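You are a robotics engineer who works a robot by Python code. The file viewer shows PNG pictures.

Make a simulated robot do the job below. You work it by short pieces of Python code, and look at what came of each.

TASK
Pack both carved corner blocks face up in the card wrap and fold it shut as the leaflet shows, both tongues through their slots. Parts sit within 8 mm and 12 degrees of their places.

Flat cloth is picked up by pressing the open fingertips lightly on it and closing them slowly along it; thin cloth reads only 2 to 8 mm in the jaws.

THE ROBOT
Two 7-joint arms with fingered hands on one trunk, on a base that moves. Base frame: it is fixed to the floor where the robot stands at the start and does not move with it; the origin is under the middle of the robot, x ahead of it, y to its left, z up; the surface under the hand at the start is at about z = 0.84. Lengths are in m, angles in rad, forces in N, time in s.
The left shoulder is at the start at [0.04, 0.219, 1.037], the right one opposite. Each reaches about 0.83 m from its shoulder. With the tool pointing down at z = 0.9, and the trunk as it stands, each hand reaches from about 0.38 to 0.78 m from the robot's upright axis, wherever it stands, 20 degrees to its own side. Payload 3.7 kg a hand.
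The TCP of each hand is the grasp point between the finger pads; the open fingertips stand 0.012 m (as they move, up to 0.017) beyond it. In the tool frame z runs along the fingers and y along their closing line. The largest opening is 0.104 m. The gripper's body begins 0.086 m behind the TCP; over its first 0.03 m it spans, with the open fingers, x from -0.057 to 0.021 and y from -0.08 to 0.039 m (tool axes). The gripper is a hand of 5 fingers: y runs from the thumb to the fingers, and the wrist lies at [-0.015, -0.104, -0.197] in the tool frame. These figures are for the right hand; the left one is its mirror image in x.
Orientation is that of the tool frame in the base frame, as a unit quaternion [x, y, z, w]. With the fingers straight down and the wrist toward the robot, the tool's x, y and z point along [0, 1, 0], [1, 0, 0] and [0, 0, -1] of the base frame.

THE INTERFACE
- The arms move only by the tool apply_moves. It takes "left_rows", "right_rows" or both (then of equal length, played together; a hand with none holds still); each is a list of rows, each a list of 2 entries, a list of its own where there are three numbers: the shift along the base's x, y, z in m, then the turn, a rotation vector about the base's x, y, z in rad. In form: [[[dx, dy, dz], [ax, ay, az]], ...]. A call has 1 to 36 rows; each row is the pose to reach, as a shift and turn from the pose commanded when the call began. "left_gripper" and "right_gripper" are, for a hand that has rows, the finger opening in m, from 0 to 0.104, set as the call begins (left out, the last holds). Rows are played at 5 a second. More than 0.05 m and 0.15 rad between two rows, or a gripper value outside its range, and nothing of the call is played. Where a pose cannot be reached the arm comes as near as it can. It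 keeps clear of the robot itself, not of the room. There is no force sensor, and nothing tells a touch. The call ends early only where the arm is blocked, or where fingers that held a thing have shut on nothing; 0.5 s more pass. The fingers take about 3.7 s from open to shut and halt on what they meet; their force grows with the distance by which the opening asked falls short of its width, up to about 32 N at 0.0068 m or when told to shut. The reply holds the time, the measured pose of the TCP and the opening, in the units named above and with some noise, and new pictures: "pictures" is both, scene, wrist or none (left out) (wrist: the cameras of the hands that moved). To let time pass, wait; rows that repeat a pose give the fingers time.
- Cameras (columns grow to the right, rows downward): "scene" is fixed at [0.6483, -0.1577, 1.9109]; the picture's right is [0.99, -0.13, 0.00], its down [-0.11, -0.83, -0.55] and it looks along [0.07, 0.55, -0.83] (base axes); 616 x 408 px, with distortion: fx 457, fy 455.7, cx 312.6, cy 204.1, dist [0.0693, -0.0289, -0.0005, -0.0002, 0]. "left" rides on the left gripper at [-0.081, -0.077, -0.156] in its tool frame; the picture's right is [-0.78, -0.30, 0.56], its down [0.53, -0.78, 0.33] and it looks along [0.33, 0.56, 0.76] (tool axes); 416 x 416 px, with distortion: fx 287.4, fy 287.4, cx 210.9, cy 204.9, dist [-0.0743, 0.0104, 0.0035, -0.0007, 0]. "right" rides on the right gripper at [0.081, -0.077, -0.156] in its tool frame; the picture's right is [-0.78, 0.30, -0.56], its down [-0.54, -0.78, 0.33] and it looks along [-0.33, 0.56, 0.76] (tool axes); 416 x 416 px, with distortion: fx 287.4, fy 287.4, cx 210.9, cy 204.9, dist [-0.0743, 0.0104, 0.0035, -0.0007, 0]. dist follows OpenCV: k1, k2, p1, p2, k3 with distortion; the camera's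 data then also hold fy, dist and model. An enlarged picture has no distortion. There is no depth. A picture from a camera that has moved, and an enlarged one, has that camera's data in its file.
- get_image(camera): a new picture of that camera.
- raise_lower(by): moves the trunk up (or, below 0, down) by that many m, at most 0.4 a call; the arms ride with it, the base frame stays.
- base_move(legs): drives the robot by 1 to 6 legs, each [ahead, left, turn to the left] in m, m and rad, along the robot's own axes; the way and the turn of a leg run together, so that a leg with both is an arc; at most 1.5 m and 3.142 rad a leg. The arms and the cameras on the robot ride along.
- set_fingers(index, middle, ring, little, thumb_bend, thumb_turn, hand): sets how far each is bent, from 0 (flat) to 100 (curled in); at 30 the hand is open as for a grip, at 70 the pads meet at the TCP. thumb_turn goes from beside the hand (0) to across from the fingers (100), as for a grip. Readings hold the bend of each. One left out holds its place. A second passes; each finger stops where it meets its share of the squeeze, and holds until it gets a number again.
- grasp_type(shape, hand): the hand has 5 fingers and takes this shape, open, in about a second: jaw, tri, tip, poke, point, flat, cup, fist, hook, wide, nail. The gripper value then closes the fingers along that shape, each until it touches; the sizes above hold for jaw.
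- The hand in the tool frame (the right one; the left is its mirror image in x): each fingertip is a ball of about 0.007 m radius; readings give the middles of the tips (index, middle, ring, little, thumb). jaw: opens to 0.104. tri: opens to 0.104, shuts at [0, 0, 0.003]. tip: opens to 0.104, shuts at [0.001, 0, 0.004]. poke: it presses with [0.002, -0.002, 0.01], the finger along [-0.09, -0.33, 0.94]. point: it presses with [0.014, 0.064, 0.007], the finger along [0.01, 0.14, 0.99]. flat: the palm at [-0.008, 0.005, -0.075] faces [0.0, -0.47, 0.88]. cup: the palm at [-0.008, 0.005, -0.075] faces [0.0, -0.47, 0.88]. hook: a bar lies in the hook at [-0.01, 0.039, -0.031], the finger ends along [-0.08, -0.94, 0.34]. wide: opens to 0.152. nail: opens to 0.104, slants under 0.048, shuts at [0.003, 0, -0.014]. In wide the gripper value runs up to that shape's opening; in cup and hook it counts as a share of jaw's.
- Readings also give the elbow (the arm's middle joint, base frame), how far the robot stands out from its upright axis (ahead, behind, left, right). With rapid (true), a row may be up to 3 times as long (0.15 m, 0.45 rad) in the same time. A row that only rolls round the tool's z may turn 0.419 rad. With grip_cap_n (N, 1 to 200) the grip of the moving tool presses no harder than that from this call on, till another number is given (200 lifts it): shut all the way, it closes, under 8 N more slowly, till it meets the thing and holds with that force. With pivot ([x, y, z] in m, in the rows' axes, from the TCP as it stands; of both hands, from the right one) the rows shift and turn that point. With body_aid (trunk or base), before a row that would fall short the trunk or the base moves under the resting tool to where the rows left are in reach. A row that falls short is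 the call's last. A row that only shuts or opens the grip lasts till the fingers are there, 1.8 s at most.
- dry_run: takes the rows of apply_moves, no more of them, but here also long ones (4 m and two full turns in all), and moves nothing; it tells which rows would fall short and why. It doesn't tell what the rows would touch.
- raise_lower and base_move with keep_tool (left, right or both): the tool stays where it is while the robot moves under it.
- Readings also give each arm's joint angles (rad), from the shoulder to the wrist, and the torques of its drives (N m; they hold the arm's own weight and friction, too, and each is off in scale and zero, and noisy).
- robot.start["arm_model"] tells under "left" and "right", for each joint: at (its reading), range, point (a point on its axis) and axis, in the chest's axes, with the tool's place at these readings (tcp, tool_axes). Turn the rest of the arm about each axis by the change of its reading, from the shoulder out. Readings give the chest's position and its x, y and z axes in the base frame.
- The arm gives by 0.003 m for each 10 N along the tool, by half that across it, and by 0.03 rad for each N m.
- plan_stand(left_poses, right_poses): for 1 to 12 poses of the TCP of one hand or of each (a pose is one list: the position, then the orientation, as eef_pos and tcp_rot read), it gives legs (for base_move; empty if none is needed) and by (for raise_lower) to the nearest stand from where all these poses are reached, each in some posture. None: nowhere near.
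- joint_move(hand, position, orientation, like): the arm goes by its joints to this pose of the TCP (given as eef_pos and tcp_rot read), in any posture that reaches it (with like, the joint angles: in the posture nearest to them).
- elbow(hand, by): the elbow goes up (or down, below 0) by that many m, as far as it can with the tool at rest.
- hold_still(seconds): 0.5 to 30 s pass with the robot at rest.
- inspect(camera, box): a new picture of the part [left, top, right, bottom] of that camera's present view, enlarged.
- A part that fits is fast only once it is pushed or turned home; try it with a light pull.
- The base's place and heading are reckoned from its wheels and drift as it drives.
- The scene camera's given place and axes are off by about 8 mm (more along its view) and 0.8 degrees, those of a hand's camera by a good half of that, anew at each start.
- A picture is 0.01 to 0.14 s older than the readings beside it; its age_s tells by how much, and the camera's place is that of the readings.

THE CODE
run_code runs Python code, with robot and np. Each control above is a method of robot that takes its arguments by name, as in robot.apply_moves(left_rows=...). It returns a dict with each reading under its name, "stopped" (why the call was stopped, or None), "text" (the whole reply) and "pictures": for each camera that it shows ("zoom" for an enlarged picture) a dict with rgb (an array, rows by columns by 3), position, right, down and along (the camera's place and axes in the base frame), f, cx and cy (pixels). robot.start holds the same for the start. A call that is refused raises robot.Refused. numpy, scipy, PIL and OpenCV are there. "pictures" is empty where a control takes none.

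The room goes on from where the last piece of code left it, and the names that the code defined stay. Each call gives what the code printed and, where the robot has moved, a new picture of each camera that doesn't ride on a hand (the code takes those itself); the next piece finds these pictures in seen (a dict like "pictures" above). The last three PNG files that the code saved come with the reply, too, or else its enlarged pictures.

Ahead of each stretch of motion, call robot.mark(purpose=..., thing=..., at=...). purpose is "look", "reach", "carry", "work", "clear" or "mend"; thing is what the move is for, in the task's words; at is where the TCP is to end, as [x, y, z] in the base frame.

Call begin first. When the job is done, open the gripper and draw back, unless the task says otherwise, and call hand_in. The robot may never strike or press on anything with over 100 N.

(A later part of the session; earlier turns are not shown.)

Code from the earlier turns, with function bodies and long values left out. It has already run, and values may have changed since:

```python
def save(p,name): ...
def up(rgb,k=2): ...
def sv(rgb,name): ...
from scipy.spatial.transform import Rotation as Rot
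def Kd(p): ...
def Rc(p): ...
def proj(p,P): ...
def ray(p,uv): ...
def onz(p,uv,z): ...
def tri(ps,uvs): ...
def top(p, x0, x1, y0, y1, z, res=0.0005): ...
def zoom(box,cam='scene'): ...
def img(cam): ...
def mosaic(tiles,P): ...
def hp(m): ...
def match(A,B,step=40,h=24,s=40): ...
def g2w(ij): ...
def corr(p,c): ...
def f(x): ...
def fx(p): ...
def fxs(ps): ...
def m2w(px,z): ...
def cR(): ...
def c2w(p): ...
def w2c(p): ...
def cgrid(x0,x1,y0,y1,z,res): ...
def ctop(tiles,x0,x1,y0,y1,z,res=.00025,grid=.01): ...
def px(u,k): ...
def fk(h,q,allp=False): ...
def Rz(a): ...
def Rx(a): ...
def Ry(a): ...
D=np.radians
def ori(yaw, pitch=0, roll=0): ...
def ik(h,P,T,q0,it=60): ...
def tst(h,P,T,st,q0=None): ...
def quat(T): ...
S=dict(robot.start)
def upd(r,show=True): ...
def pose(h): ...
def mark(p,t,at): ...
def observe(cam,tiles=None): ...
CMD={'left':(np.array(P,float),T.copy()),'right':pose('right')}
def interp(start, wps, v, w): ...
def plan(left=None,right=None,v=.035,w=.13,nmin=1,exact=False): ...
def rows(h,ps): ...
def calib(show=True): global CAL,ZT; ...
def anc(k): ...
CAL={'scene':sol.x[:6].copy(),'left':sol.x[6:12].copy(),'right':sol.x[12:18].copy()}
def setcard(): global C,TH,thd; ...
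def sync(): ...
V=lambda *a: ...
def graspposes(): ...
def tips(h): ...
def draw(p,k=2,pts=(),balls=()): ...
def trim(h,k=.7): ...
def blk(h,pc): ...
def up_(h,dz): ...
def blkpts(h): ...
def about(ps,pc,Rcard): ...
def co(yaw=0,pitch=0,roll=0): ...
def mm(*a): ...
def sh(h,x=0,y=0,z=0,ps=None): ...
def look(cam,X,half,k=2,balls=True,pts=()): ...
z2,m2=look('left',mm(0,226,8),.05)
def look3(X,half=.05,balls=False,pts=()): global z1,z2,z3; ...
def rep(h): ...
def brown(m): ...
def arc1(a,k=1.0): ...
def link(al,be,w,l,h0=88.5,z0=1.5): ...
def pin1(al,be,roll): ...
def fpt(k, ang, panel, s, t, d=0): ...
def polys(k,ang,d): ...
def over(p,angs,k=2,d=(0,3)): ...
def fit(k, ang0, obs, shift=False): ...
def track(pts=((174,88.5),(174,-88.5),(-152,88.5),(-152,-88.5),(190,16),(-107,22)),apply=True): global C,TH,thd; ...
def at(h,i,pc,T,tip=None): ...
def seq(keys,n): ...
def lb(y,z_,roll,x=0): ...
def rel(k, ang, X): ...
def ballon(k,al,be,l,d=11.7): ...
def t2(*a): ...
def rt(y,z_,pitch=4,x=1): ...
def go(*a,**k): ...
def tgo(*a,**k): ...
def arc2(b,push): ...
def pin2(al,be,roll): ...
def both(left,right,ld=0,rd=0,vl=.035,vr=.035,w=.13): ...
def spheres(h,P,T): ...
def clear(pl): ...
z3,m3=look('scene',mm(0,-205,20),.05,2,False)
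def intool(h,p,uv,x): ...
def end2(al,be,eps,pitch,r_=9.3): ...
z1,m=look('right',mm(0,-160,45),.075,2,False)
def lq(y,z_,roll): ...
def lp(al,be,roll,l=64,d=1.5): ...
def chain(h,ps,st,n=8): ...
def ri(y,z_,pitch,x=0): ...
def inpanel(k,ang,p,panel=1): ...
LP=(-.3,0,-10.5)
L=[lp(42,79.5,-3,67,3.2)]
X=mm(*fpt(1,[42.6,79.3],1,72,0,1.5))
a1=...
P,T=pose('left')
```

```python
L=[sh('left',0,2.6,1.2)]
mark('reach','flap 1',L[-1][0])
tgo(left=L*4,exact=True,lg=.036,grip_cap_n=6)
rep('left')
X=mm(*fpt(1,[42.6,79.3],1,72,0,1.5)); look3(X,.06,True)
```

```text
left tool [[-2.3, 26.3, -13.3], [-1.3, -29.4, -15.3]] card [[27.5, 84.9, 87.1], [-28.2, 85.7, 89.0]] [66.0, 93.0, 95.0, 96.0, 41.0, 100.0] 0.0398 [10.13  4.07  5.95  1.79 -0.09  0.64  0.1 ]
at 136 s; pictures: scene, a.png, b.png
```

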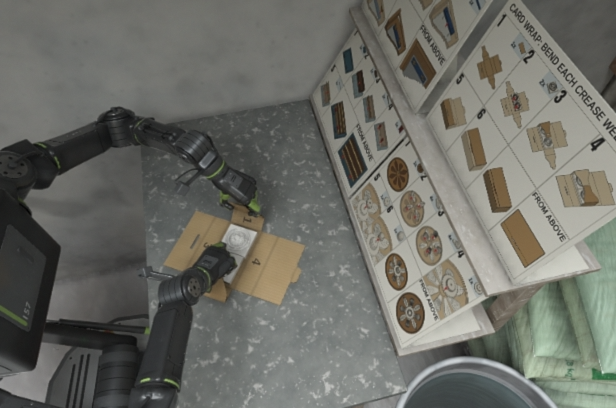

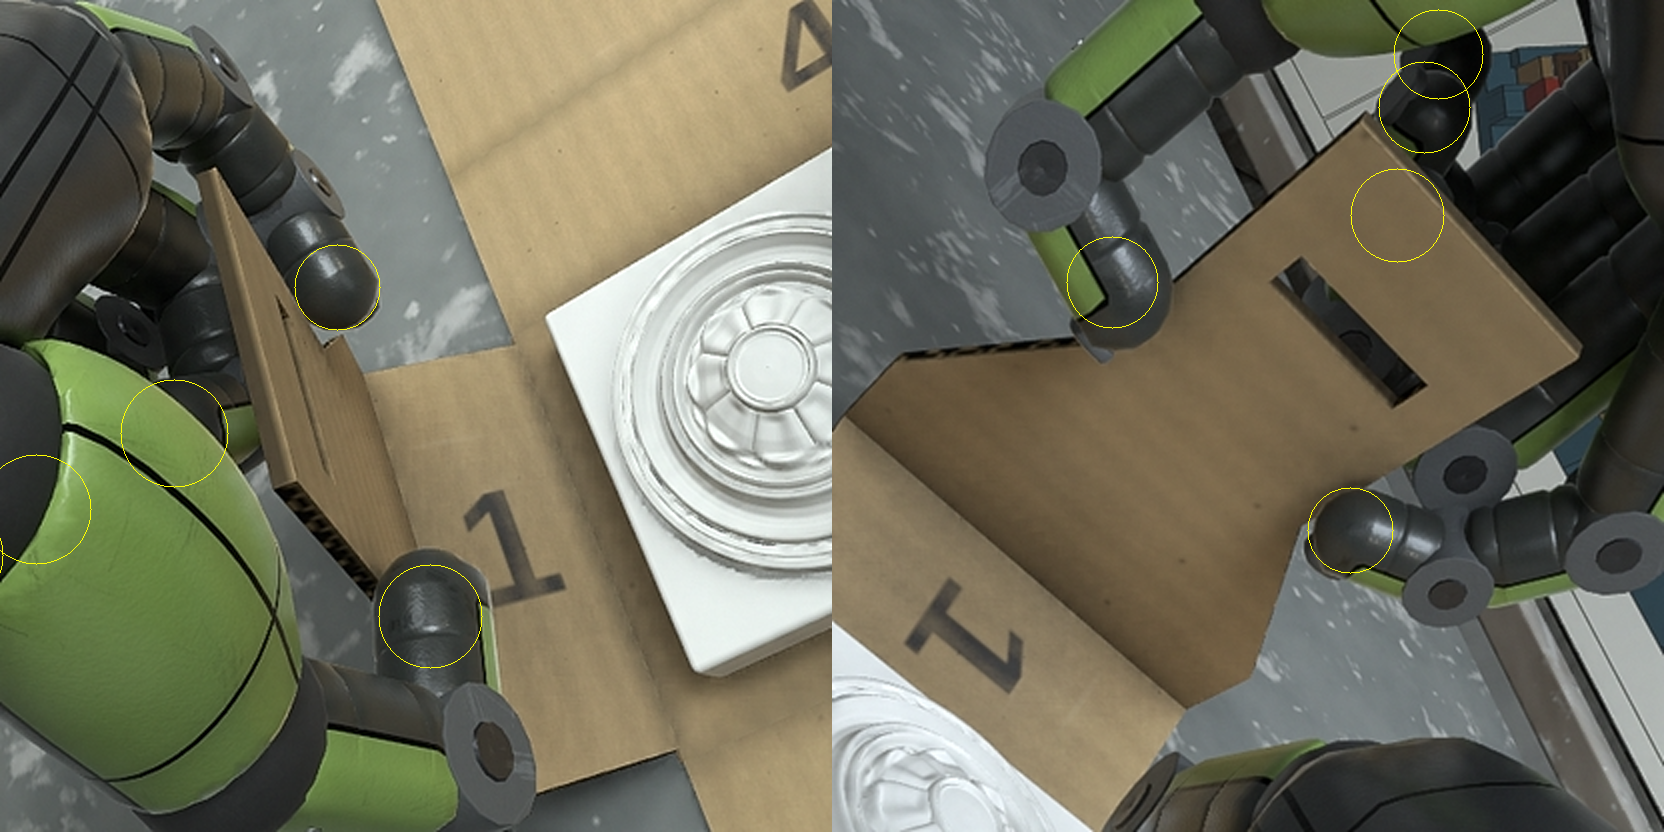

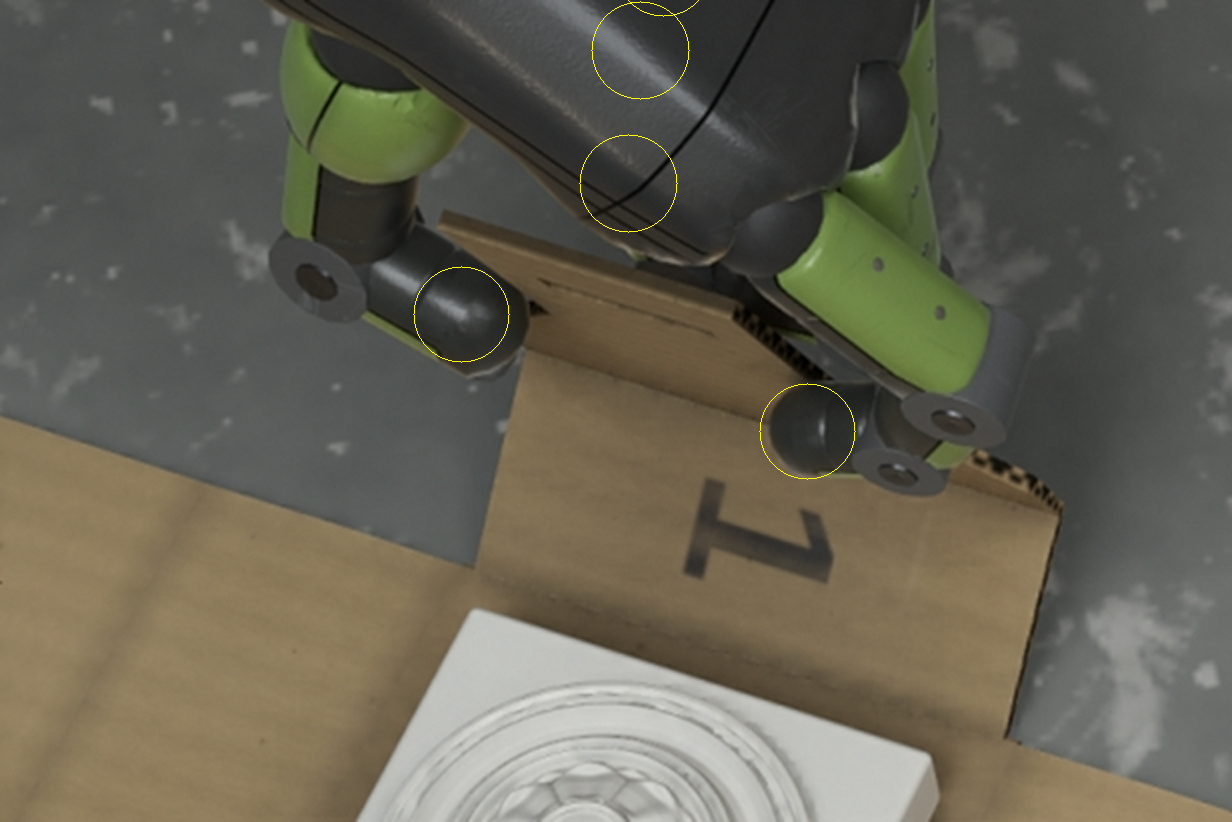

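```python
LP=(-.3,0,-4.7)
def lw(y,z_,roll=0,yaw=0,x=0): return at('left',0,(x,y,z_),co(yaw,0,roll),LP)
L=[sh('left',0,1,1)+(.0005,),lw(112,82),lw(134,50),lw(131,18)]
R=[rt(-98,36.5,30,0),rt(-119.5,23.2,33,0)]
pl=both(L,R,vl=.016,vr=.006,w=.08); clear(pl)
go(**pl,dry=True)
mark('reach','flap 1',L[-1][0])
tgo(**pl,lg=.061)
rep('left');rep('right'); print(S['left_elbow']); track(); look3(mm(0,0,30),0.15)
```

```text
hand-hand gap mm [87, 89, 94, 111, 122, 122, 123, 117, 113]
9 rows: every row is in reach
left fingertips at the last pose, as now bent (base frame): [[0.58, 0.528, 0.865], [0.559, 0.551, 0.899], [0.563, 0.567, 0.908], [0.567, 0.578, 0.913], [0.531, 0.554, 0.867]]
right fingertips at the last pose, as now bent (base frame): [[0.468, 0.363, 0.896], [0.455, 0.317, 0.905], [0.467, 0.302, 0.911], [0.476, 0.293, 0.915], [0.445, 0.316, 0.863]]
left tool [[0.6, 38.8, -3.7], [0.4, -38.3, -4.4]] card [[39.2, 132.6, 15.3], [-37.9, 132.1, 16.3]] [50.0, 93.0, 95.0, 96.0, 38.0, 100.0] 0.061 [10.04  5.76  6.41  2.8   0.07  0.72  0.07]
right tool [[1.3, 31.4, -14.4], [1.8, -30.4, -14.4]] card [[0.7, -68.5, 57.7], [-0.0, -120.4, 24.1]] [60.0, 93.0, 95.0, 96.0, 39.0, 100.0] 0.0468 [11.72  0.36  5.41  2.48 -0.18 -0.8   0.16]
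[0.2181, 0.7466, 1.0035]
  moves [[2.0, -1.6], [0.4, -1.6], [-14.8, -13.6], [-11.2, 8.0], [1.2, -1.6], [1.2, 1.2]]
card moved [1.1 0.1] mm -0.55 deg; n 4
at 139 s; pictures: scene, a.png, b.png
```

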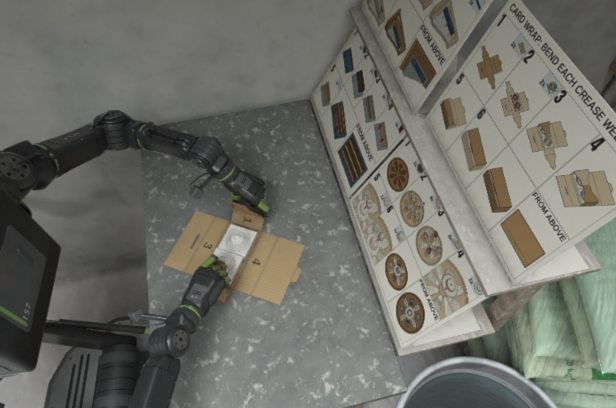

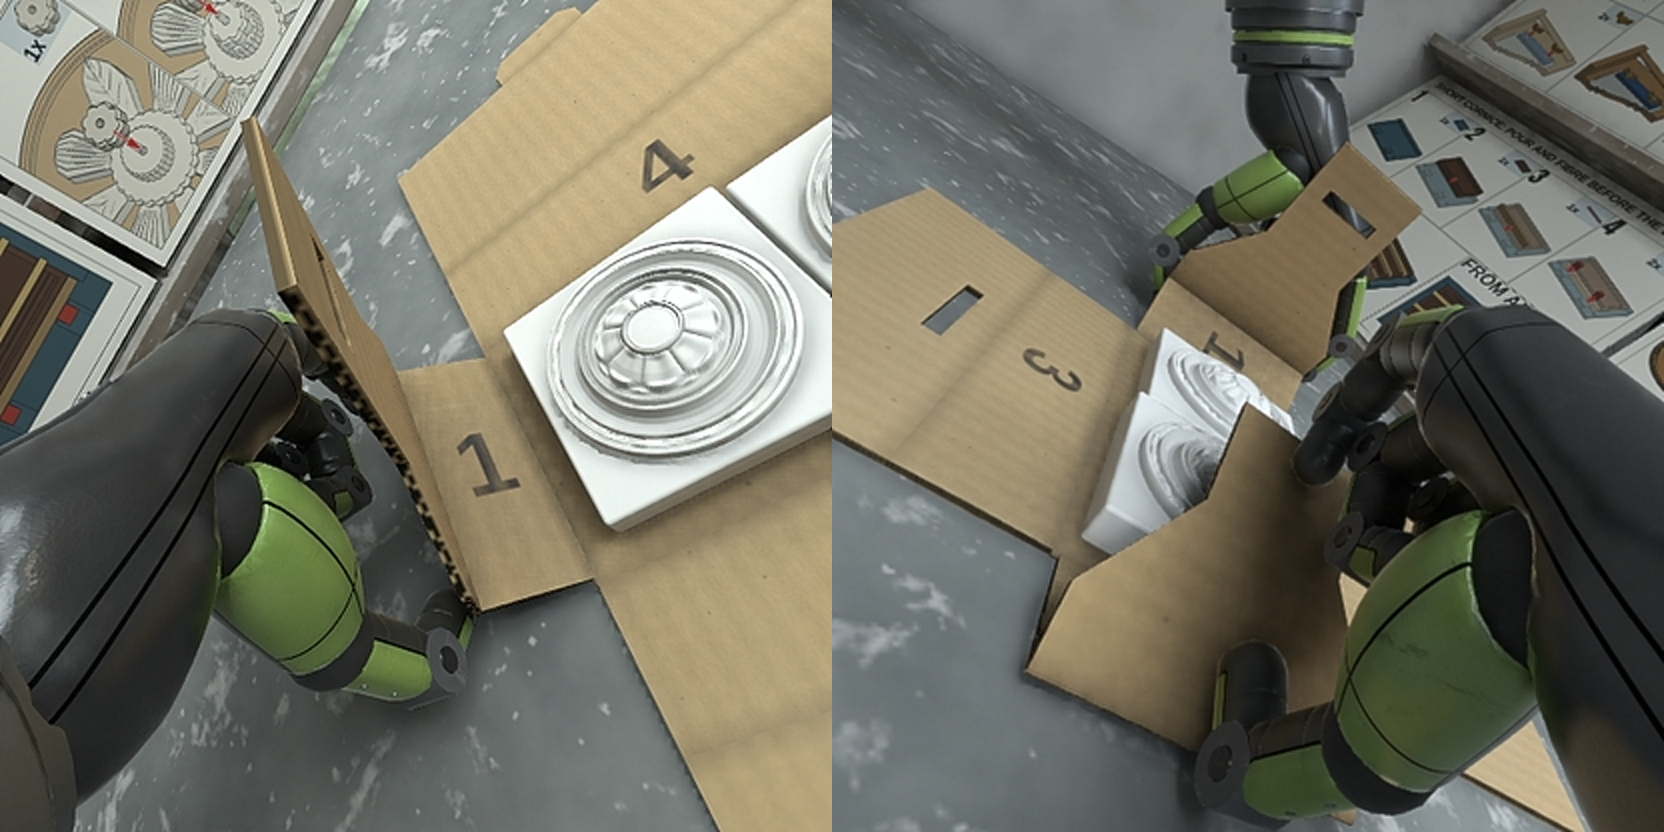

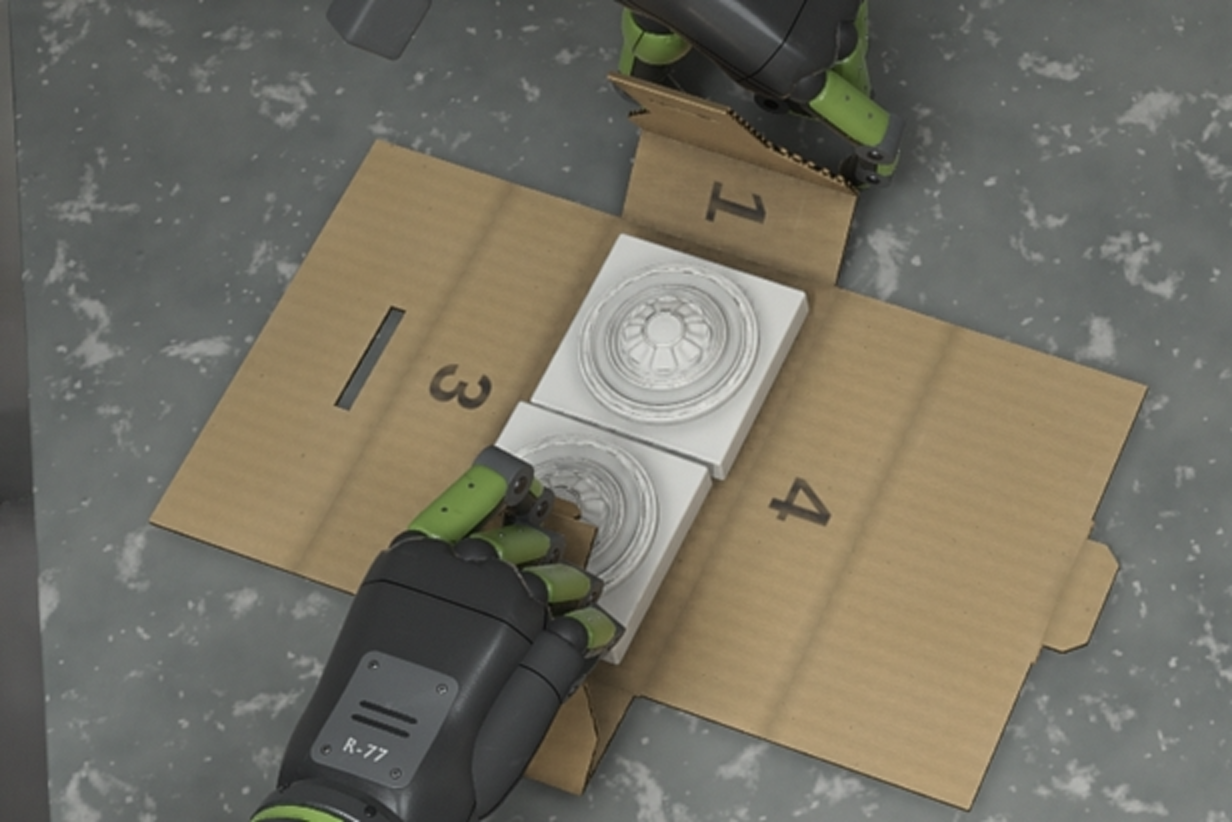

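```python
a1=fit(1,[40,78],[(z2,(279,292),1,110.8,-23.2,3),(z2,(295,287),1,110.8,-23.2,0),(z2,(242,121),1,110.8,23.2,3),(z1,(518,144),1,110.8,-23.2,0),(z1,(590,211),1,110.8,23.2,0),(z2,(480,610),1,1.2,-45.3,0),(z3,(608,77),1,110.8,-23.2,0),(z3,(724,113),1,110.8,23.2,0),(z3,(859,188),1,0,45.3,3)])
a2=fit(2,[3,145],[(z1,(195,669),1,0,-45.3,3),(z1,(241,578),1,20.3,-45.3,3),(z1,(376,500),1,54.5,-23.2,3),(z1,(414,403),1,89,-23.2,3),(z3,(582,793),1,0,45.3,3),(z3,(596,527),1,89,23.2,3)])
print(inpanel(2,a2,w2c(tips('right'))[[0,4]]*1000))
```

```text
flap 1 angles [41.3 69.6] shift [0.2 0.7] res mm [-1.  -0.1 -0.4 -0.6 -1.2 -0.4 -2.3 -0.4  0.1  1.   0.1  0.2 -0.8  0.5  0.5  0.9  0.1  1. ]
flap 2 angles [  6.2 141.7] shift [0.2 0.6] res mm [ 0.5 -0.4  0.2  0.  -0.5  0.2 -0.  -0.2 -0.6  0.3 -0.   0.7]
[[79.2  0.2 12.9]
 [17.4  0.  12. ]]
at 139 s; pictures: none, as the robot has not moved
```

```python
R=[ri(-74,49,24),ri(-83,43.5,21),ri(-83.5,42.6,26)]
mark('work','flap 2',R[-1][0])
tgo(right=R,v=.005,w=.06)
rep('right'); track(); look3(mm(0,-95,25),0.07,True)
```

```text
right tool [[1.5, 30.1, -13.9], [1.0, -29.9, -15.6]] card [[-0.0, -85.1, 40.9], [0.5, -139.8, 16.3]] [61.0, 93.0, 95.0, 96.0, 40.0, 100.0] 0.0446 [11.62  1.06  6.02  1.92 -0.32 -0.93  0.13]
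  moves [[0.0, 0.0], [0.0, -0.4], [0.0, 0.4], [0.0, 0.4], [0.0, 0.0], [0.0, 0.4]]
card moved [-0.   0.2] mm -0.08 deg; n 6
at 140 s; pictures: scene, a.png, b.png
```

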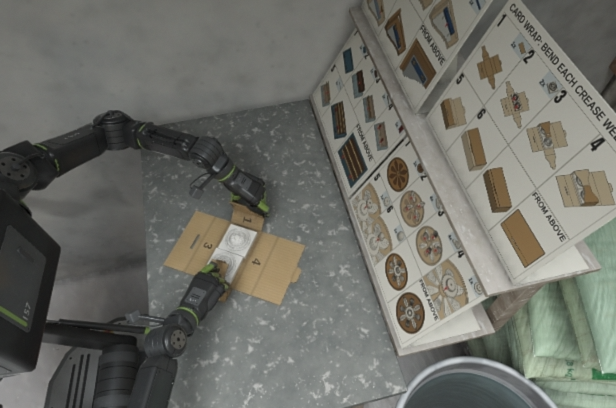

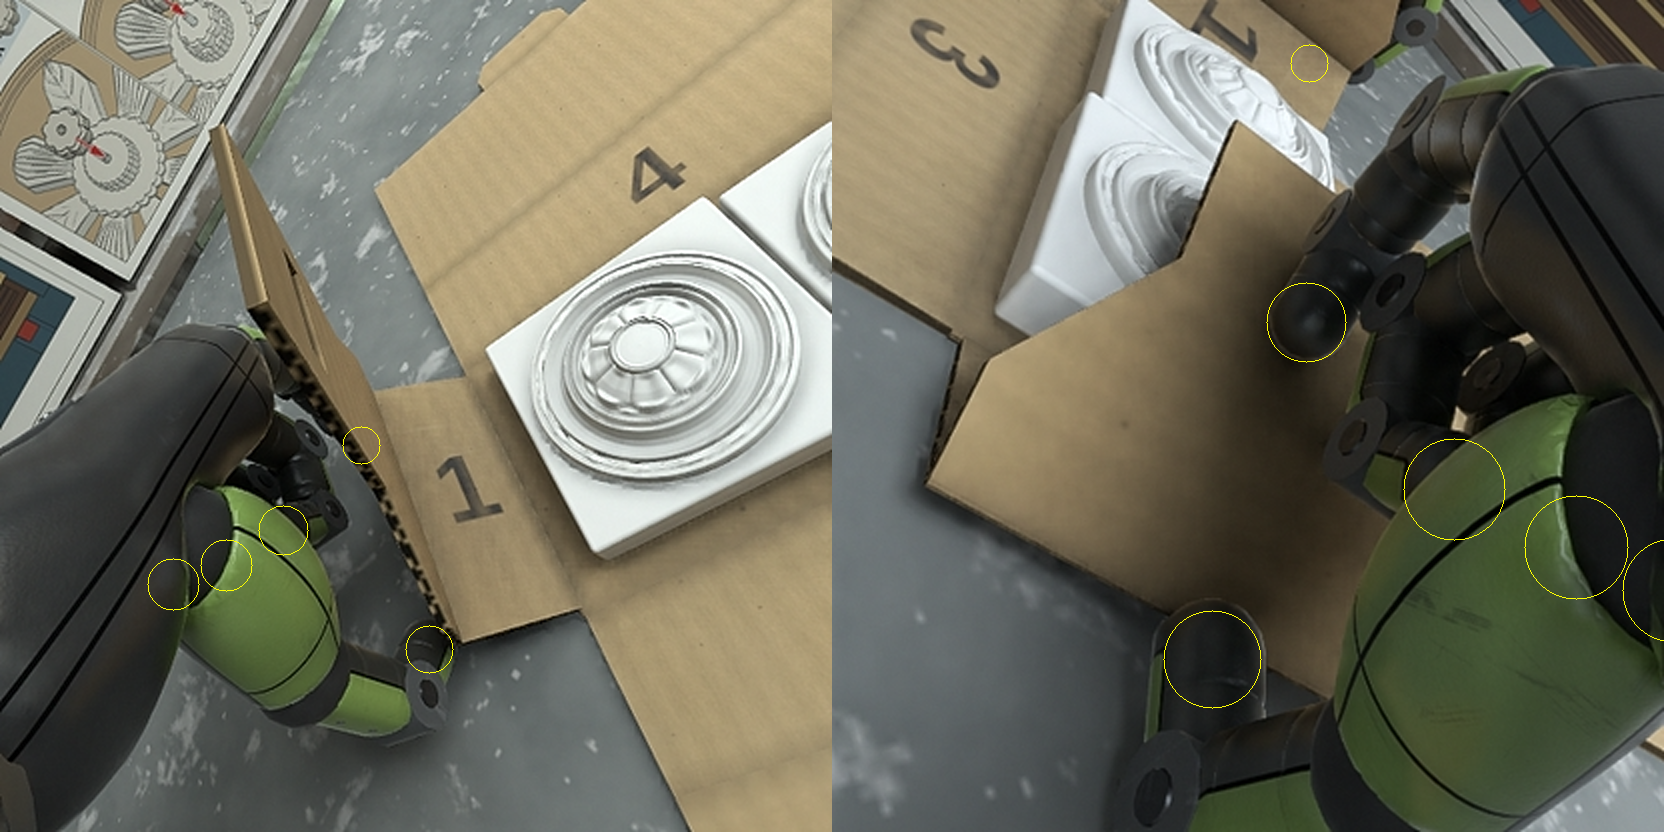

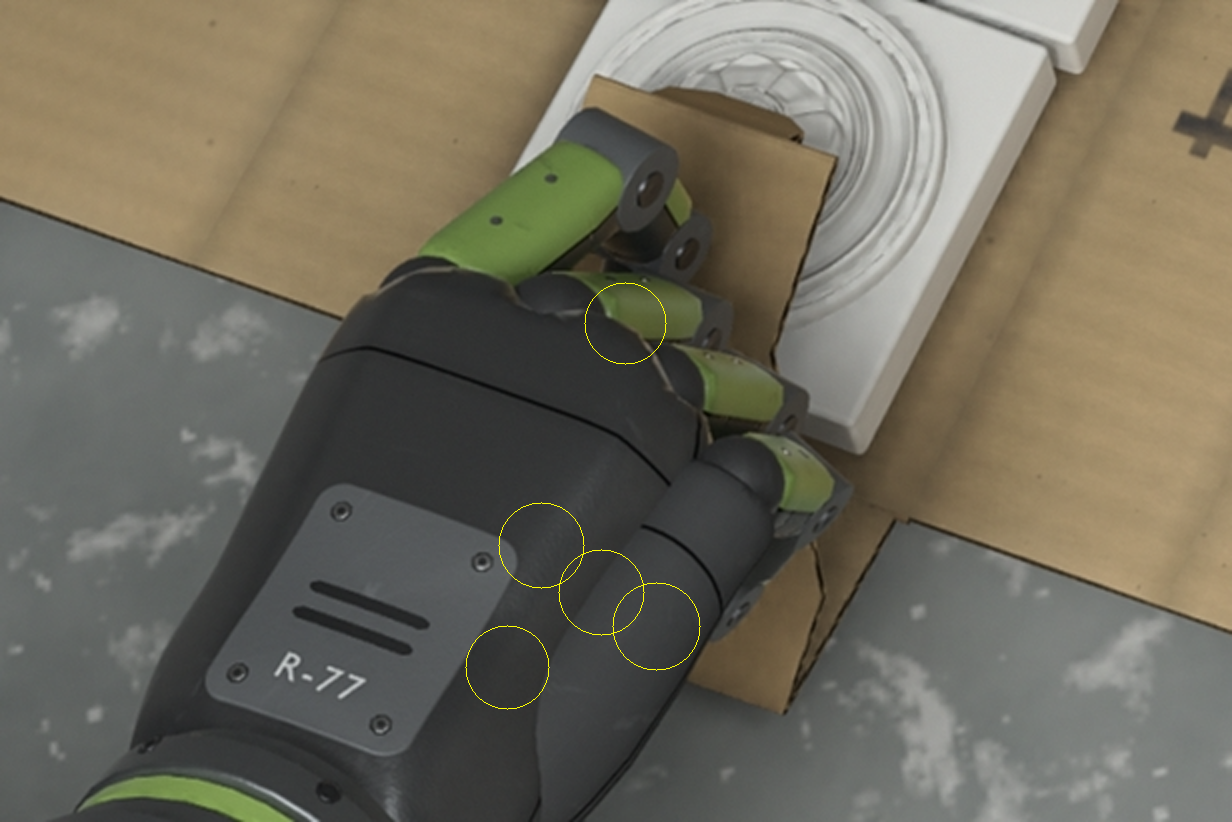

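```python
a2=fit(2,[15,145],[(z1,(94,484),1,0,-45.3,3),(z1,(159,358),1,20.3,-45.3,3),(z1,(349,258),1,54.5,-23.2,3),(z1,(405,120),1,89,-23.2,3),(z3,(784,710),1,0,45.3,3),(z3,(835,157),1,89,23.2,3),(z3,(596,75),1,89,-23.2,3)])
print(inpanel(2,a2,w2c(tips('right'))[[0,4]]*1000), np.round(fpt(2,a2,1,0,0,1.5),1), np.round(fpt(2,a2,2,0,0,1.5),1))
for g in(70,80,90):
    print(g,np.round((proj(fx(z3),np.array([mm(*fpt(2,list(a2)+[g],2,s,t,3)) for s,t in[(8,-13.1),(15.2,-6.8),(15.2,6.8),(8,13.1)]]))+.5)*2-.5).tolist(), np.round(fpt(2,list(a2)+[g],2,15.2,0,0),1))
z,_=look('scene',mm(0,-45,40),.03,2,False); sv(over(z,{2:list(a2)+[80]}),'b.png')
```

```text
flap 2 angles [ 10.8 143.3] shift [0.4 0.7] res mm [ 0.7 -0.9 -0.  -0.1 -0.2  0.3 -0.1  0.1 -0.3 -0.1  0.1  0.7 -0.8  0.4]
[[53.4  0.1 10.7]
 [-6.6  0.7 12.4]] [   0.  -129.3    9.3] [  0.  -49.2  48.2]
70 [[666.0, 77.0], [717.0, 76.0], [788.0, 100.0], [803.0, 124.0]] [  0.  -39.3  36.5]
80 [[665.0, 84.0], [715.0, 90.0], [785.0, 114.0], [802.0, 131.0]] [  0.  -41.5  35. ]
90 [[663.0, 92.0], [711.0, 104.0], [781.0, 129.0], [800.0, 139.0]] [  0.  -43.9  33.8]
at 140 s; pictures: b.png
```

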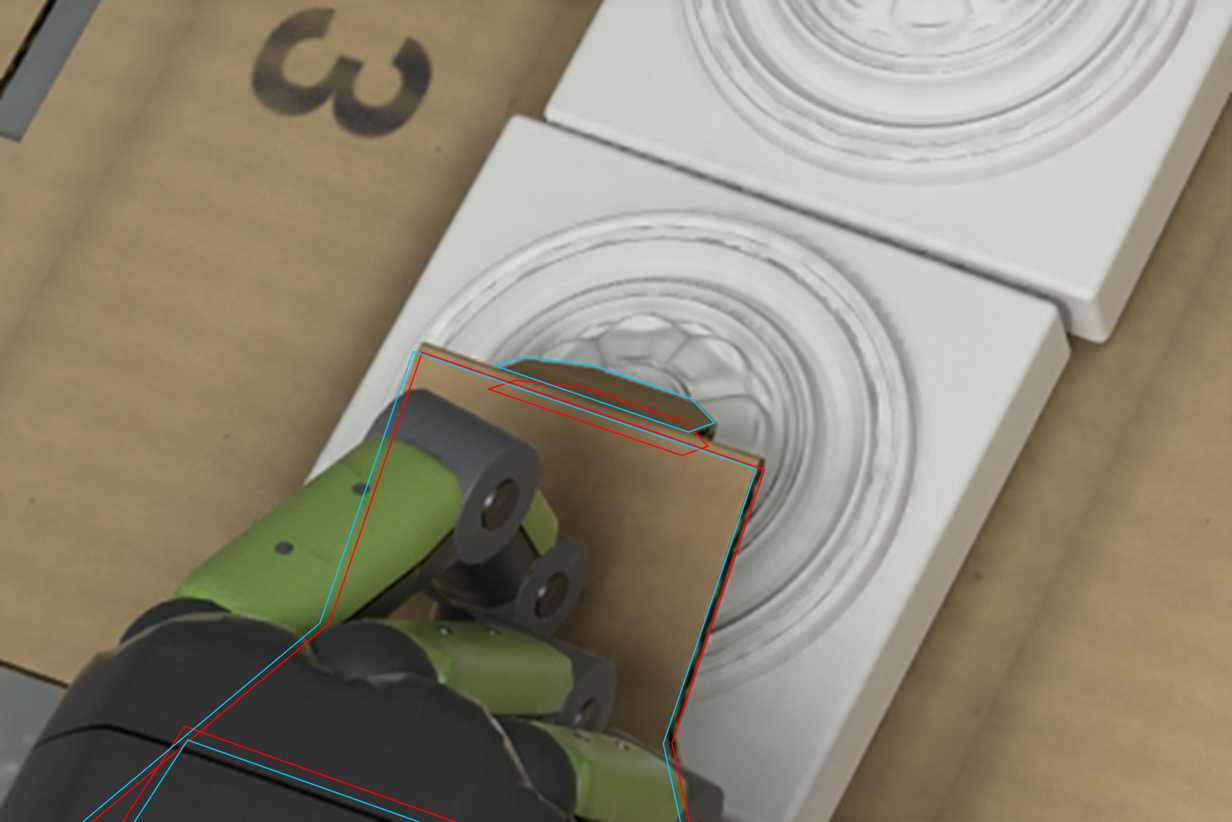

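```python
RTH=(1.0,-30.2,-15.2)
def r2(al,inc,eps,rho=10.5,x=0,gap=9.3):
    H=fpt(2,[al,0],1,0,0,1.5); p=inc+np.degrees(np.arcsin((gap-rho*np.sin(D(inc+eps)))/60.5))+1.2
    return rt(H[1]-rho*np.cos(D(eps)),H[2]+rho*np.sin(D(eps)),p,x)
def l1(al,s=30):
    X=fpt(1,[al],0,s,0,10.8); return lw(X[1],X[2]+1,0,0)
R=[r2(13.5,23.3,7,11),r2(15,23,2,9.8),r2(20,24,0,9.8),r2(26,26,-3,10),r2(32,28,-6,10),r2(38,30,-8,10.3)]
L=[lw(124,17),l1(43),l1(50),l1(58),l1(66),l1(74)]
mark('work','flaps 1 and 2',L[-1][0])
tgo(left=L,right=R,exact=True)
rep('left');rep('right'); track(); look3(mm(0,0,30),0.15)
```

```text
left tool [[0.2, 36.8, -3.7], [0.4, -38.3, -4.4]] card [[39.4, 108.1, 26.9], [-35.7, 108.0, 27.9]] [50.0, 93.0, 95.0, 96.0, 38.0, 100.0] 0.061 [10.93  4.95  6.36  2.29  0.05  0.7   0.13]
right tool [[1.5, 30.1, -13.9], [0.3, -30.5, -13.9]] card [[0.8, -82.8, 59.2], [2.3, -131.7, 23.5]] [61.0, 93.0, 95.0, 96.0, 39.0, 100.0] 0.048 [10.94  1.1   6.12  3.27 -0.32 -1.2   0.17]
  moves [[-0.4, 3.2], [0.0, 2.8], [-10.0, 8.8], [-0.4, 3.2], [-0.4, 2.0]]
card moved [-0.3  2.4] mm 0.2 deg; n 4
at 142 s; pictures: scene, a.png, b.png
```

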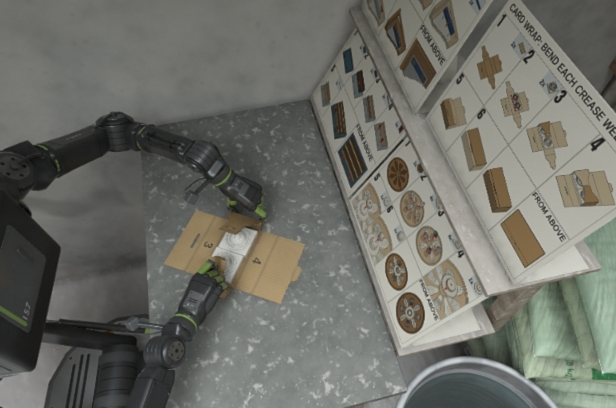

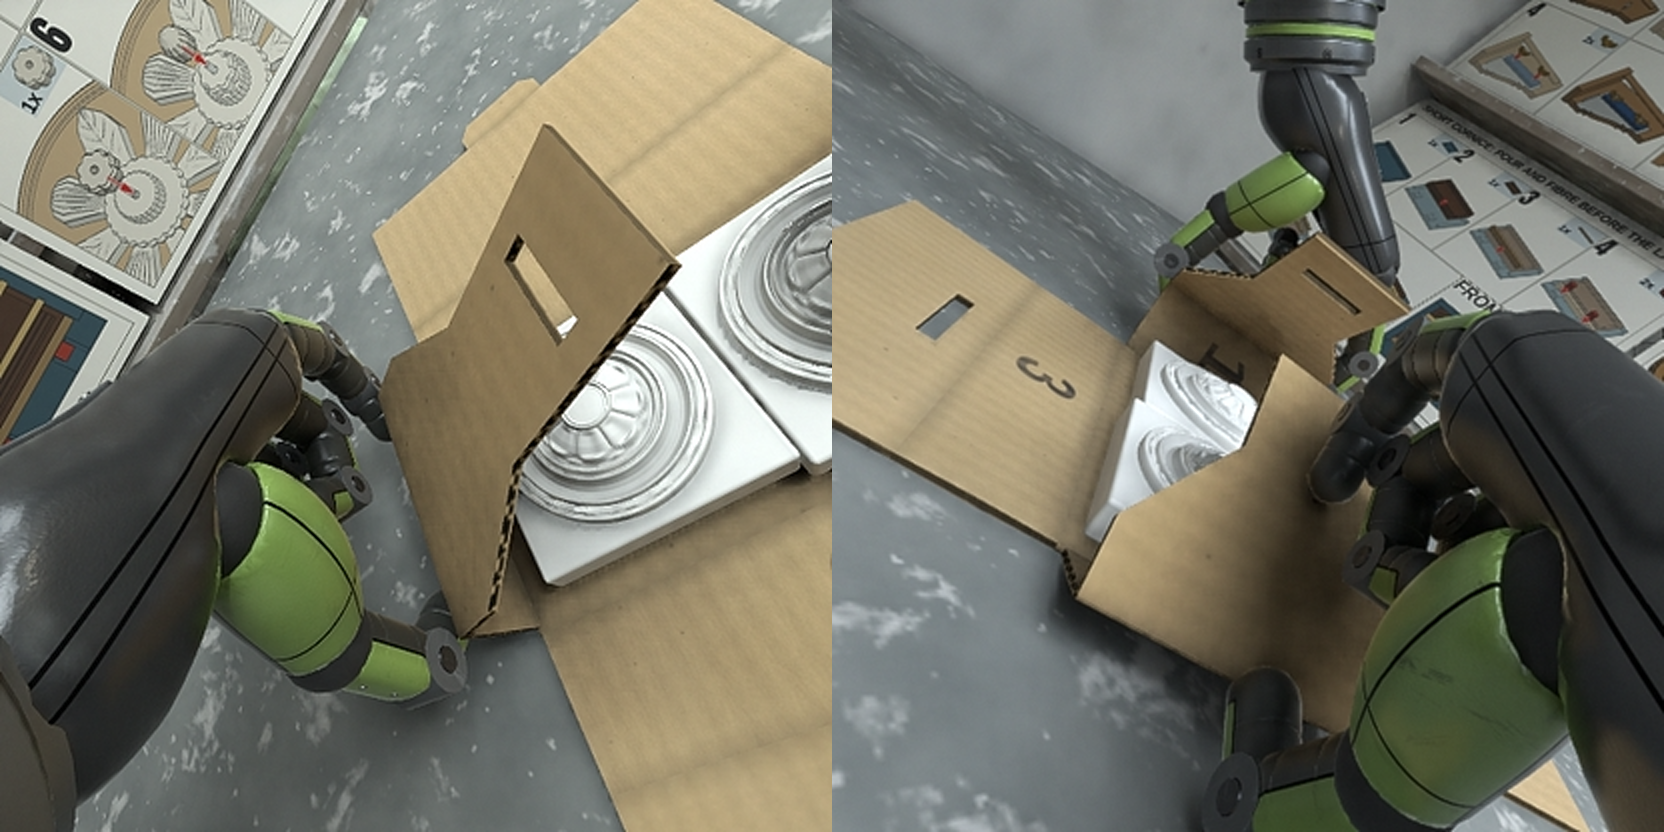

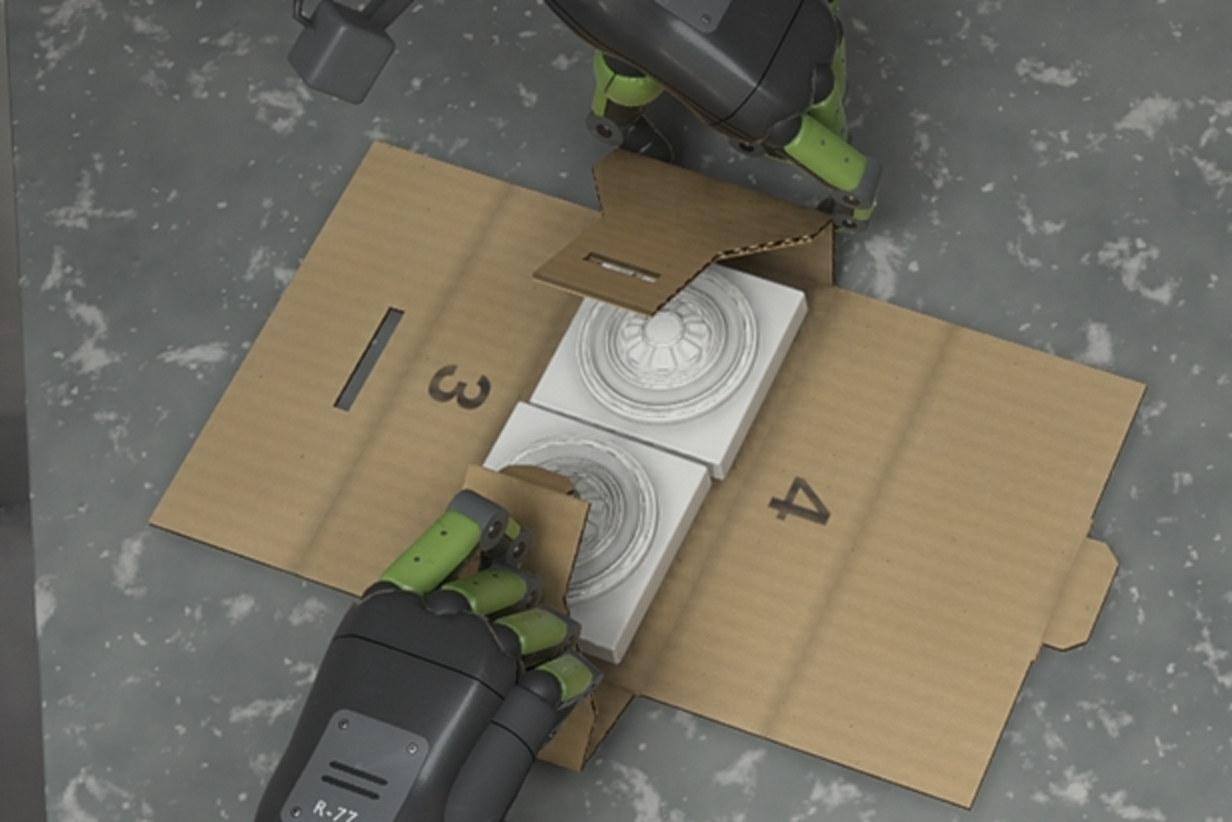

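```python
a1=fit(1,[75,75],[(z2,(676,259),1,110.8,-23.2,3),(z2,(543,126),1,110.8,23.2,3),(z1,(487,233),1,110.8,-23.2,3),(z1,(579,305),1,110.8,23.2,3),(z2,(461,638),1,0,-45.3,3),(z3,(533,275),1,110.8,-23.2,3),(z3,(652,311),1,110.8,23.2,3),(z3,(832,220),1,0,45.3,3)])
a2=fit(2,[35,115],[(z1,(247,598),1,0,-45.3,3),(z1,(287,516),1,20.3,-45.3,3),(z1,(411,445),1,54.5,-23.2,3),(z1,(450,352),1,89,-23.2,3),(z3,(580,768),1,0,45.3,3),(z3,(588,503),1,89,23.2,3),(z3,(468,466),1,89,-23.2,3)])
print(inpanel(2,a2,w2c(tips('right'))[[0,4]]*1000), np.round(fpt(2,a2,1,0,0,1.5),1), np.round(fpt(2,list(a2)+[80],2,15.2,0,1.5),1))
print(inpanel(1,a1,w2c(tips('left'))[[0,4]]*1000,0), np.round(fpt(1,a1,1,110.8,0,1.5),1))
```

```text
flap 1 angles [74.1 71.3] shift [ 0.5 -0.7] res mm [ 0.5  1.7  1.2  0.   1.4 -2.1  2.3  0.3 -0.6  1.8 -0.1  0.3  0.4  1.4  1.1 -1.5]
flap 2 angles [ 21.1 123.7] shift [-0.2  1.4] res mm [ 0.2 -1.6  0.1 -1.4  0.3 -0.1 -0.4  0.2 -0.4  1.6  0.3  1.7  0.2  0.4]
[[59.   0.8 12.3]
 [-1.6  2.1 11.3]] [   0.  -127.2   16.5] [  0.  -43.6  56.9]
[[ 29.1  40.   10.9]
 [ 30.1 -35.1  10.8]] [  0.    7.6 100.7]
at 142 s; pictures: none, as the robot has not moved
```

```python
print('end2 corner',t2((z1,(450,352)),(z3,(468,466))))
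print('block A corner',t2((z1,(304,399)),(z3,(520,402))))
print('block B corner',t2((z1,(322,341)),(z2,(549,583))))
print('flap3 corner',t2((z1,(85,199)),(z3,(375,141))))
print('slot3 corner',t2((z1,(84,327)),(z3,(333,406))))
print('flap1 end',t2((z1,(487,233)),(z3,(533,275)),(z2,(676,259))))
za,ma=look('right',mm(-25,-105,15),.05,2,True); zb,mb=look('scene',mm(40,-100,15),.04,2,False); sv(ma,'a.png'); sv(mb,'b.png')
```

```text
end2 corner (array([-23.4, -53.8,  69.4]), array([0.2, 0.2]))
block A corner (array([-40.4,  -1.7,  13.4]), array([0.4, 0.4]))
block B corner (array([-36. ,  75.7,  13.2]), array([1.1, 1.1]))
flap3 corner (array([-152.2,   89.4,    1. ]), array([0.4, 0.4]))
slot3 corner (array([-111.5,  -21.4,    0.5]), array([0.2, 0.2]))
flap1 end (array([-22. ,   7.7, 101.1]), array([1.6, 1.1, 1.7]))
at 142 s; pictures: a.png, b.png
```

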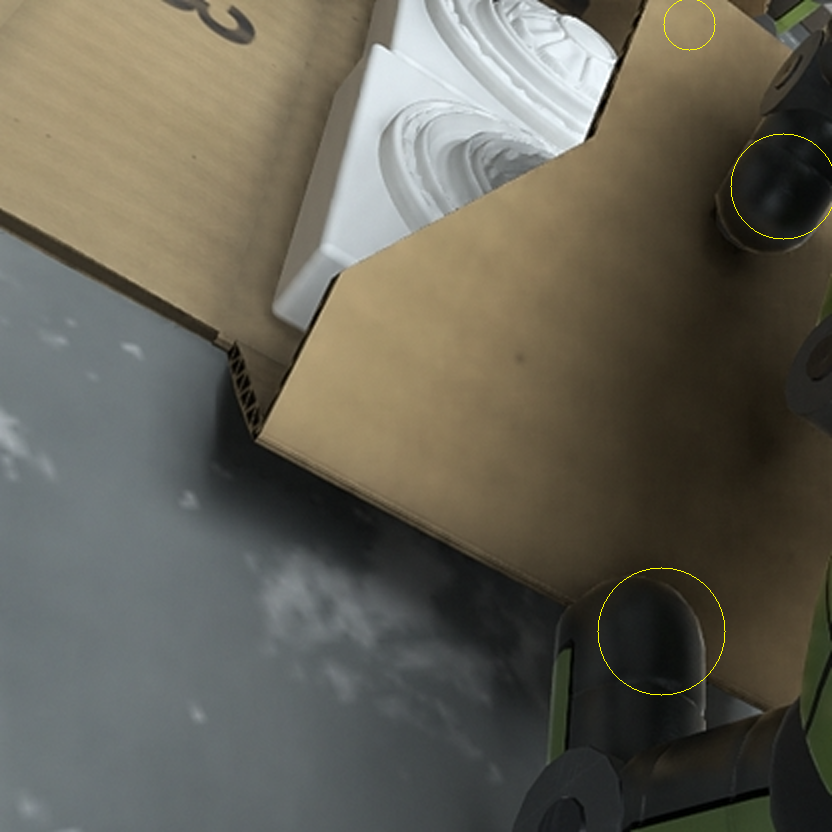

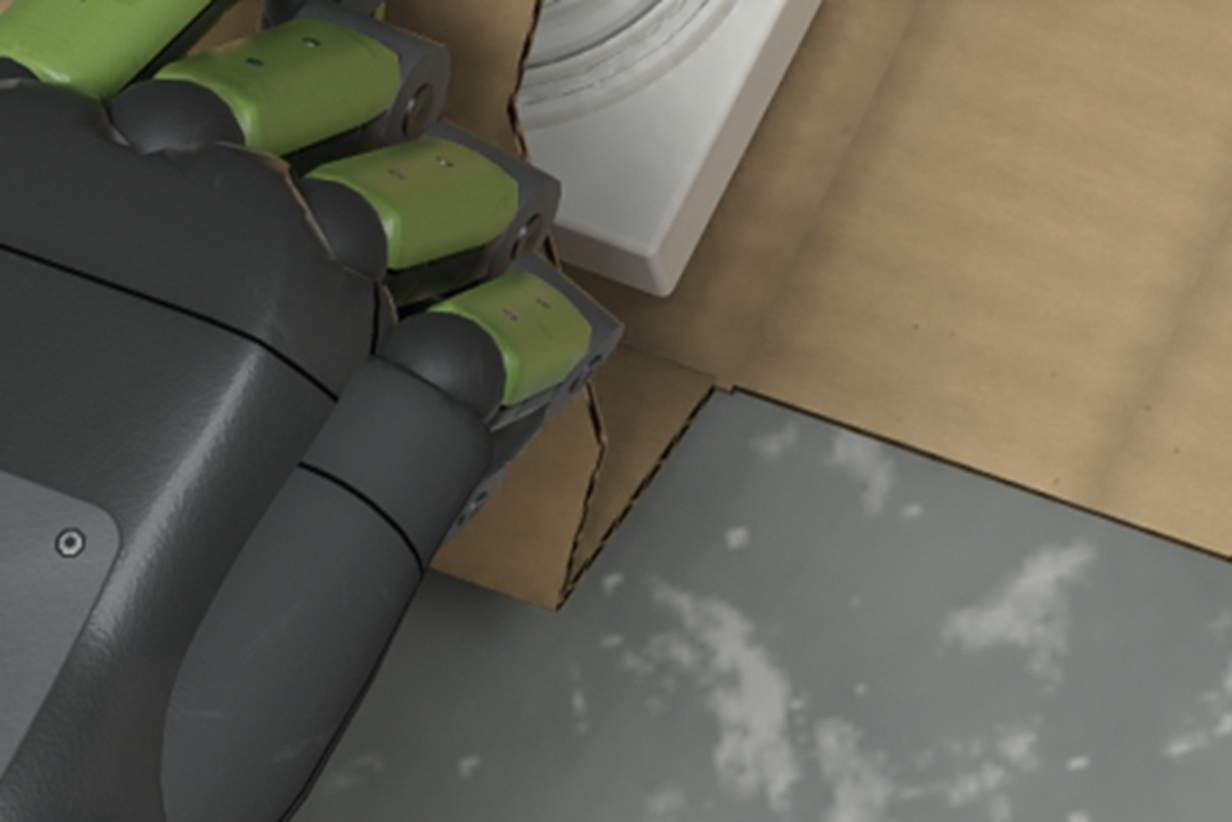

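```python
ps=[img('right') for _ in range(8)]
X=mm(0,-100,30)
print(np.round([w2c(p['position'])*1000 for p in ps],1).tolist())
print(np.round([proj(p,X)[0] for p in ps],1).tolist())
print(z1['along'],ps[0]['along'],z1['position'],ps[0]['position'],z1['f'],z1['cx'])
print(CAL)
P,T=pose('right'); print((ps[0]['position']-P)@T, ps[0]['along']@T, ps[0]['right']@T)
P,T=CMD['right']; print((ps[0]['position']-P)@T, ps[0]['along']@T, ps[0]['right']@T)
st=robot.start; P=np.array(st['right_eef_pos']);T=Rot.from_quat(st['right_tcp_rot']).as_matrix(); p=st['pictures']['right']; print((p['position']-P)@T,p['along']@T,p['right']@T)
```

```text
[[-80.3, -255.5, 107.6], [-80.3, -255.5, 107.6], [-80.3, -255.5, 107.6], [-80.3, -255.5, 107.6], [-80.3, -255.5, 107.6], [-80.3, -255.5, 107.6], [-80.3, -255.5, 107.6], [-80.3, -255.5, 107.6]]
[[210.9, 253.4], [210.9, 253.4], [210.9, 253.4], [210.9, 253.4], [210.9, 253.4], [210.9, 253.4], [210.9, 253.4], [210.9, 253.4]]
[ 0.7051  0.6478 -0.2884] [ 0.7051  0.6478 -0.2884] [0.3123 0.2343 0.9473] [0.3123 0.2343 0.9473] 364.9 223.8
{'scene': array([-0.001 , -0.0093,  0.0002,  0.0029, -0.008 , -0.0045]), 'left': array([-0.0008,  0.0015,  0.0025,  0.0009,  0.0018, -0.001 ]), 'right': array([ 0.0062,  0.0093,  0.0073, -0.0003, -0.0006,  0.0012])}
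[ 0.0825 -0.0789 -0.1534] [-0.335   0.5546  0.7617] [-0.777   0.2947 -0.5563]
[ 0.0807 -0.0798 -0.1535] [-0.3323  0.5522  0.7646] [-0.7761  0.3006 -0.5544]
[ 0.0824 -0.0763 -0.1549] [-0.3346  0.5572  0.76  ] [-0.775   0.296  -0.5583]
at 142 s; pictures: none, as the robot has not moved
```

```python
CO={}
for h in('left','right'):
    P=np.array(st[h+'_eef_pos']);T=Rot.from_quat(st[h+'_tcp_rot']).as_matrix(); p=st['pictures'][h]; CO[h]=((p['position']-P)@T,Rc(p)@T)
def fresh():
    for h in CO:
        p=img(h); T=Rot.from_matrix(Rc(p).T@CO[h][1]); P=p['position']-T.as_matrix()@CO[h][0]
        S[h+'_eef_pos']=P.tolist(); S[h+'_tcp_rot']=T.as_quat().tolist()
        print(h,'off cmd',np.round((w2c(P)-w2c(CMD[h][0]))*1000,1),'tips',np.round(w2c(tips(h))[[0,4]]*1000,1).tolist(),'w',S[h+'_width'])
track(); fresh()
o2=[(z1,(247,598),1,0,-45.3,3),(z1,(287,516),1,20.3,-45.3,3),(z1,(411,445),1,54.5,-23.2,3),(z1,(450,352),1,89,-23.2,3),(z3,(580,768),1,0,45.3,3),(z3,(588,503),1,89,23.2,3),(z3,(468,466),1,89,-23.2,3),(zb,(557,608),1,0,45.3,3),(zb,(714,390),0,0,45.3,0),(za,(236,343),0,0,-45.3,0)]
a2=fit(2,[35,115],o2,True); print(inpanel(2,a2,w2c(tips('right'))[[0,4]]*1000), np.round(fpt(2,a2,1,0,0,1.5),1))
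```

```text
moves [[0.0, 0.0], [0.0, 0.0], [-0.4, 0.4], [0.0, 0.0], [0.0, 0.0], [0.0, 0.0]]
card moved [-0.1  0.1] mm -0.01 deg; n 6
left off cmd [ 4.6  1.2 -1.8] tips [[42.1, 105.0, 25.9], [-33.0, 105.0, 26.8]] w 0.061
right off cmd [ 1.2 -2.3 -4.4] tips [[0.8, -86.7, 55.8], [1.9, -135.8, 20.2]] w 0.048
flap 2 angles [ 22.9 123. ] shift [ 0. -0.] res mm [ 0.9 -1.8  0.6 -1.6  0.7 -0.1 -0.4  0.3 -0.9  2.   0.5  1.8  0.3  0.5 -1.   1.  -0.2 -1.6  1.4 -2.6]
[[54.5  0.8 10.7]
 [-6.   1.9  8.7]] [   0.  -126.7   17.7]
at 142 s; pictures: 621_zoom.png, 622_zoom.png
```

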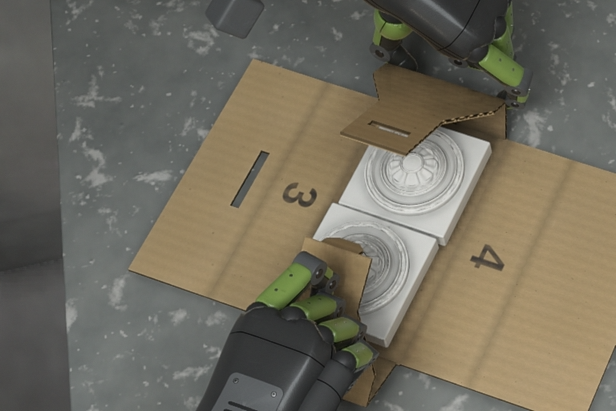

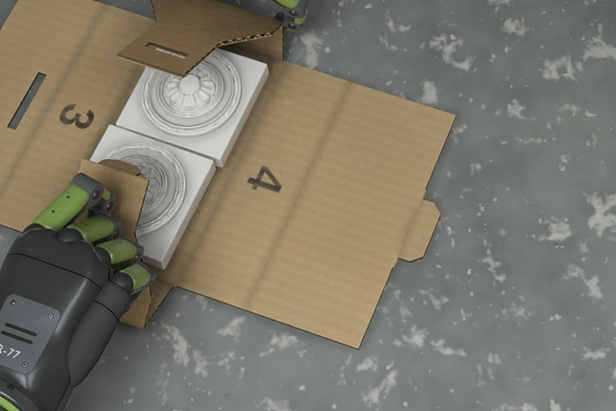

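```python
CO['left']=(V(-.081,-.077,-.156),CO['left'][1]); CO['right']=(V(.081,-.077,-.156),CO['right'][1])
def fresh():
    for h in CO:
        p=img(h); T=Rot.from_matrix(Rc(p).T@CO[h][1]); P=p['position']-T.as_matrix()@CO[h][0]; P0=pose(h)[0]
        S[h+'_eef_pos']=((P+P0)/2).tolist()
        print(h,'off cmd',np.round((w2c(P0)-w2c(CMD[h][0]))*1000,1),np.round((w2c(P)-w2c(CMD[h][0]))*1000,1),'tips',np.round(w2c(tips(h))[[0,4]]*1000,1).tolist(),'w',S[h+'_width'],np.round(S[h+'_joint torques'],1))
L=[l1(a) for a in(83,92,100,107,112)]
mark('work','flap 1',L[-1][0])
tgo(left=L,exact=True)
track(); fresh(); look3(mm(0,0,30),0.15)
```

```text
moves [[-0.8, 1.6], [0.0, 1.2], [-12.0, -13.2], [-11.2, 5.2], [-0.4, 1.2], [-0.8, -0.4]]
card moved [-0.4  0.3] mm 0.33 deg; n 4
left off cmd [ 1.5  2.2 -1. ] [ 1.7  1.7 -0.6] tips [[41.1, 87.4, 31.9], [-35.2, 89.2, 33.0]] w 0.061 [9.7 4.3 5.9 3.1 0.3 0.8 0.2]
right off cmd [ 1.3 -0.7 -1. ] [-0.3 -1.  -4.8] tips [[-0.1, -85.5, 57.3], [-0.3, -134.7, 22.6]] w 0.0461 [11.4  1.1  6.1  3.3 -0.2 -1.2  0.1]
at 143 s; pictures: scene, a.png, b.png
```

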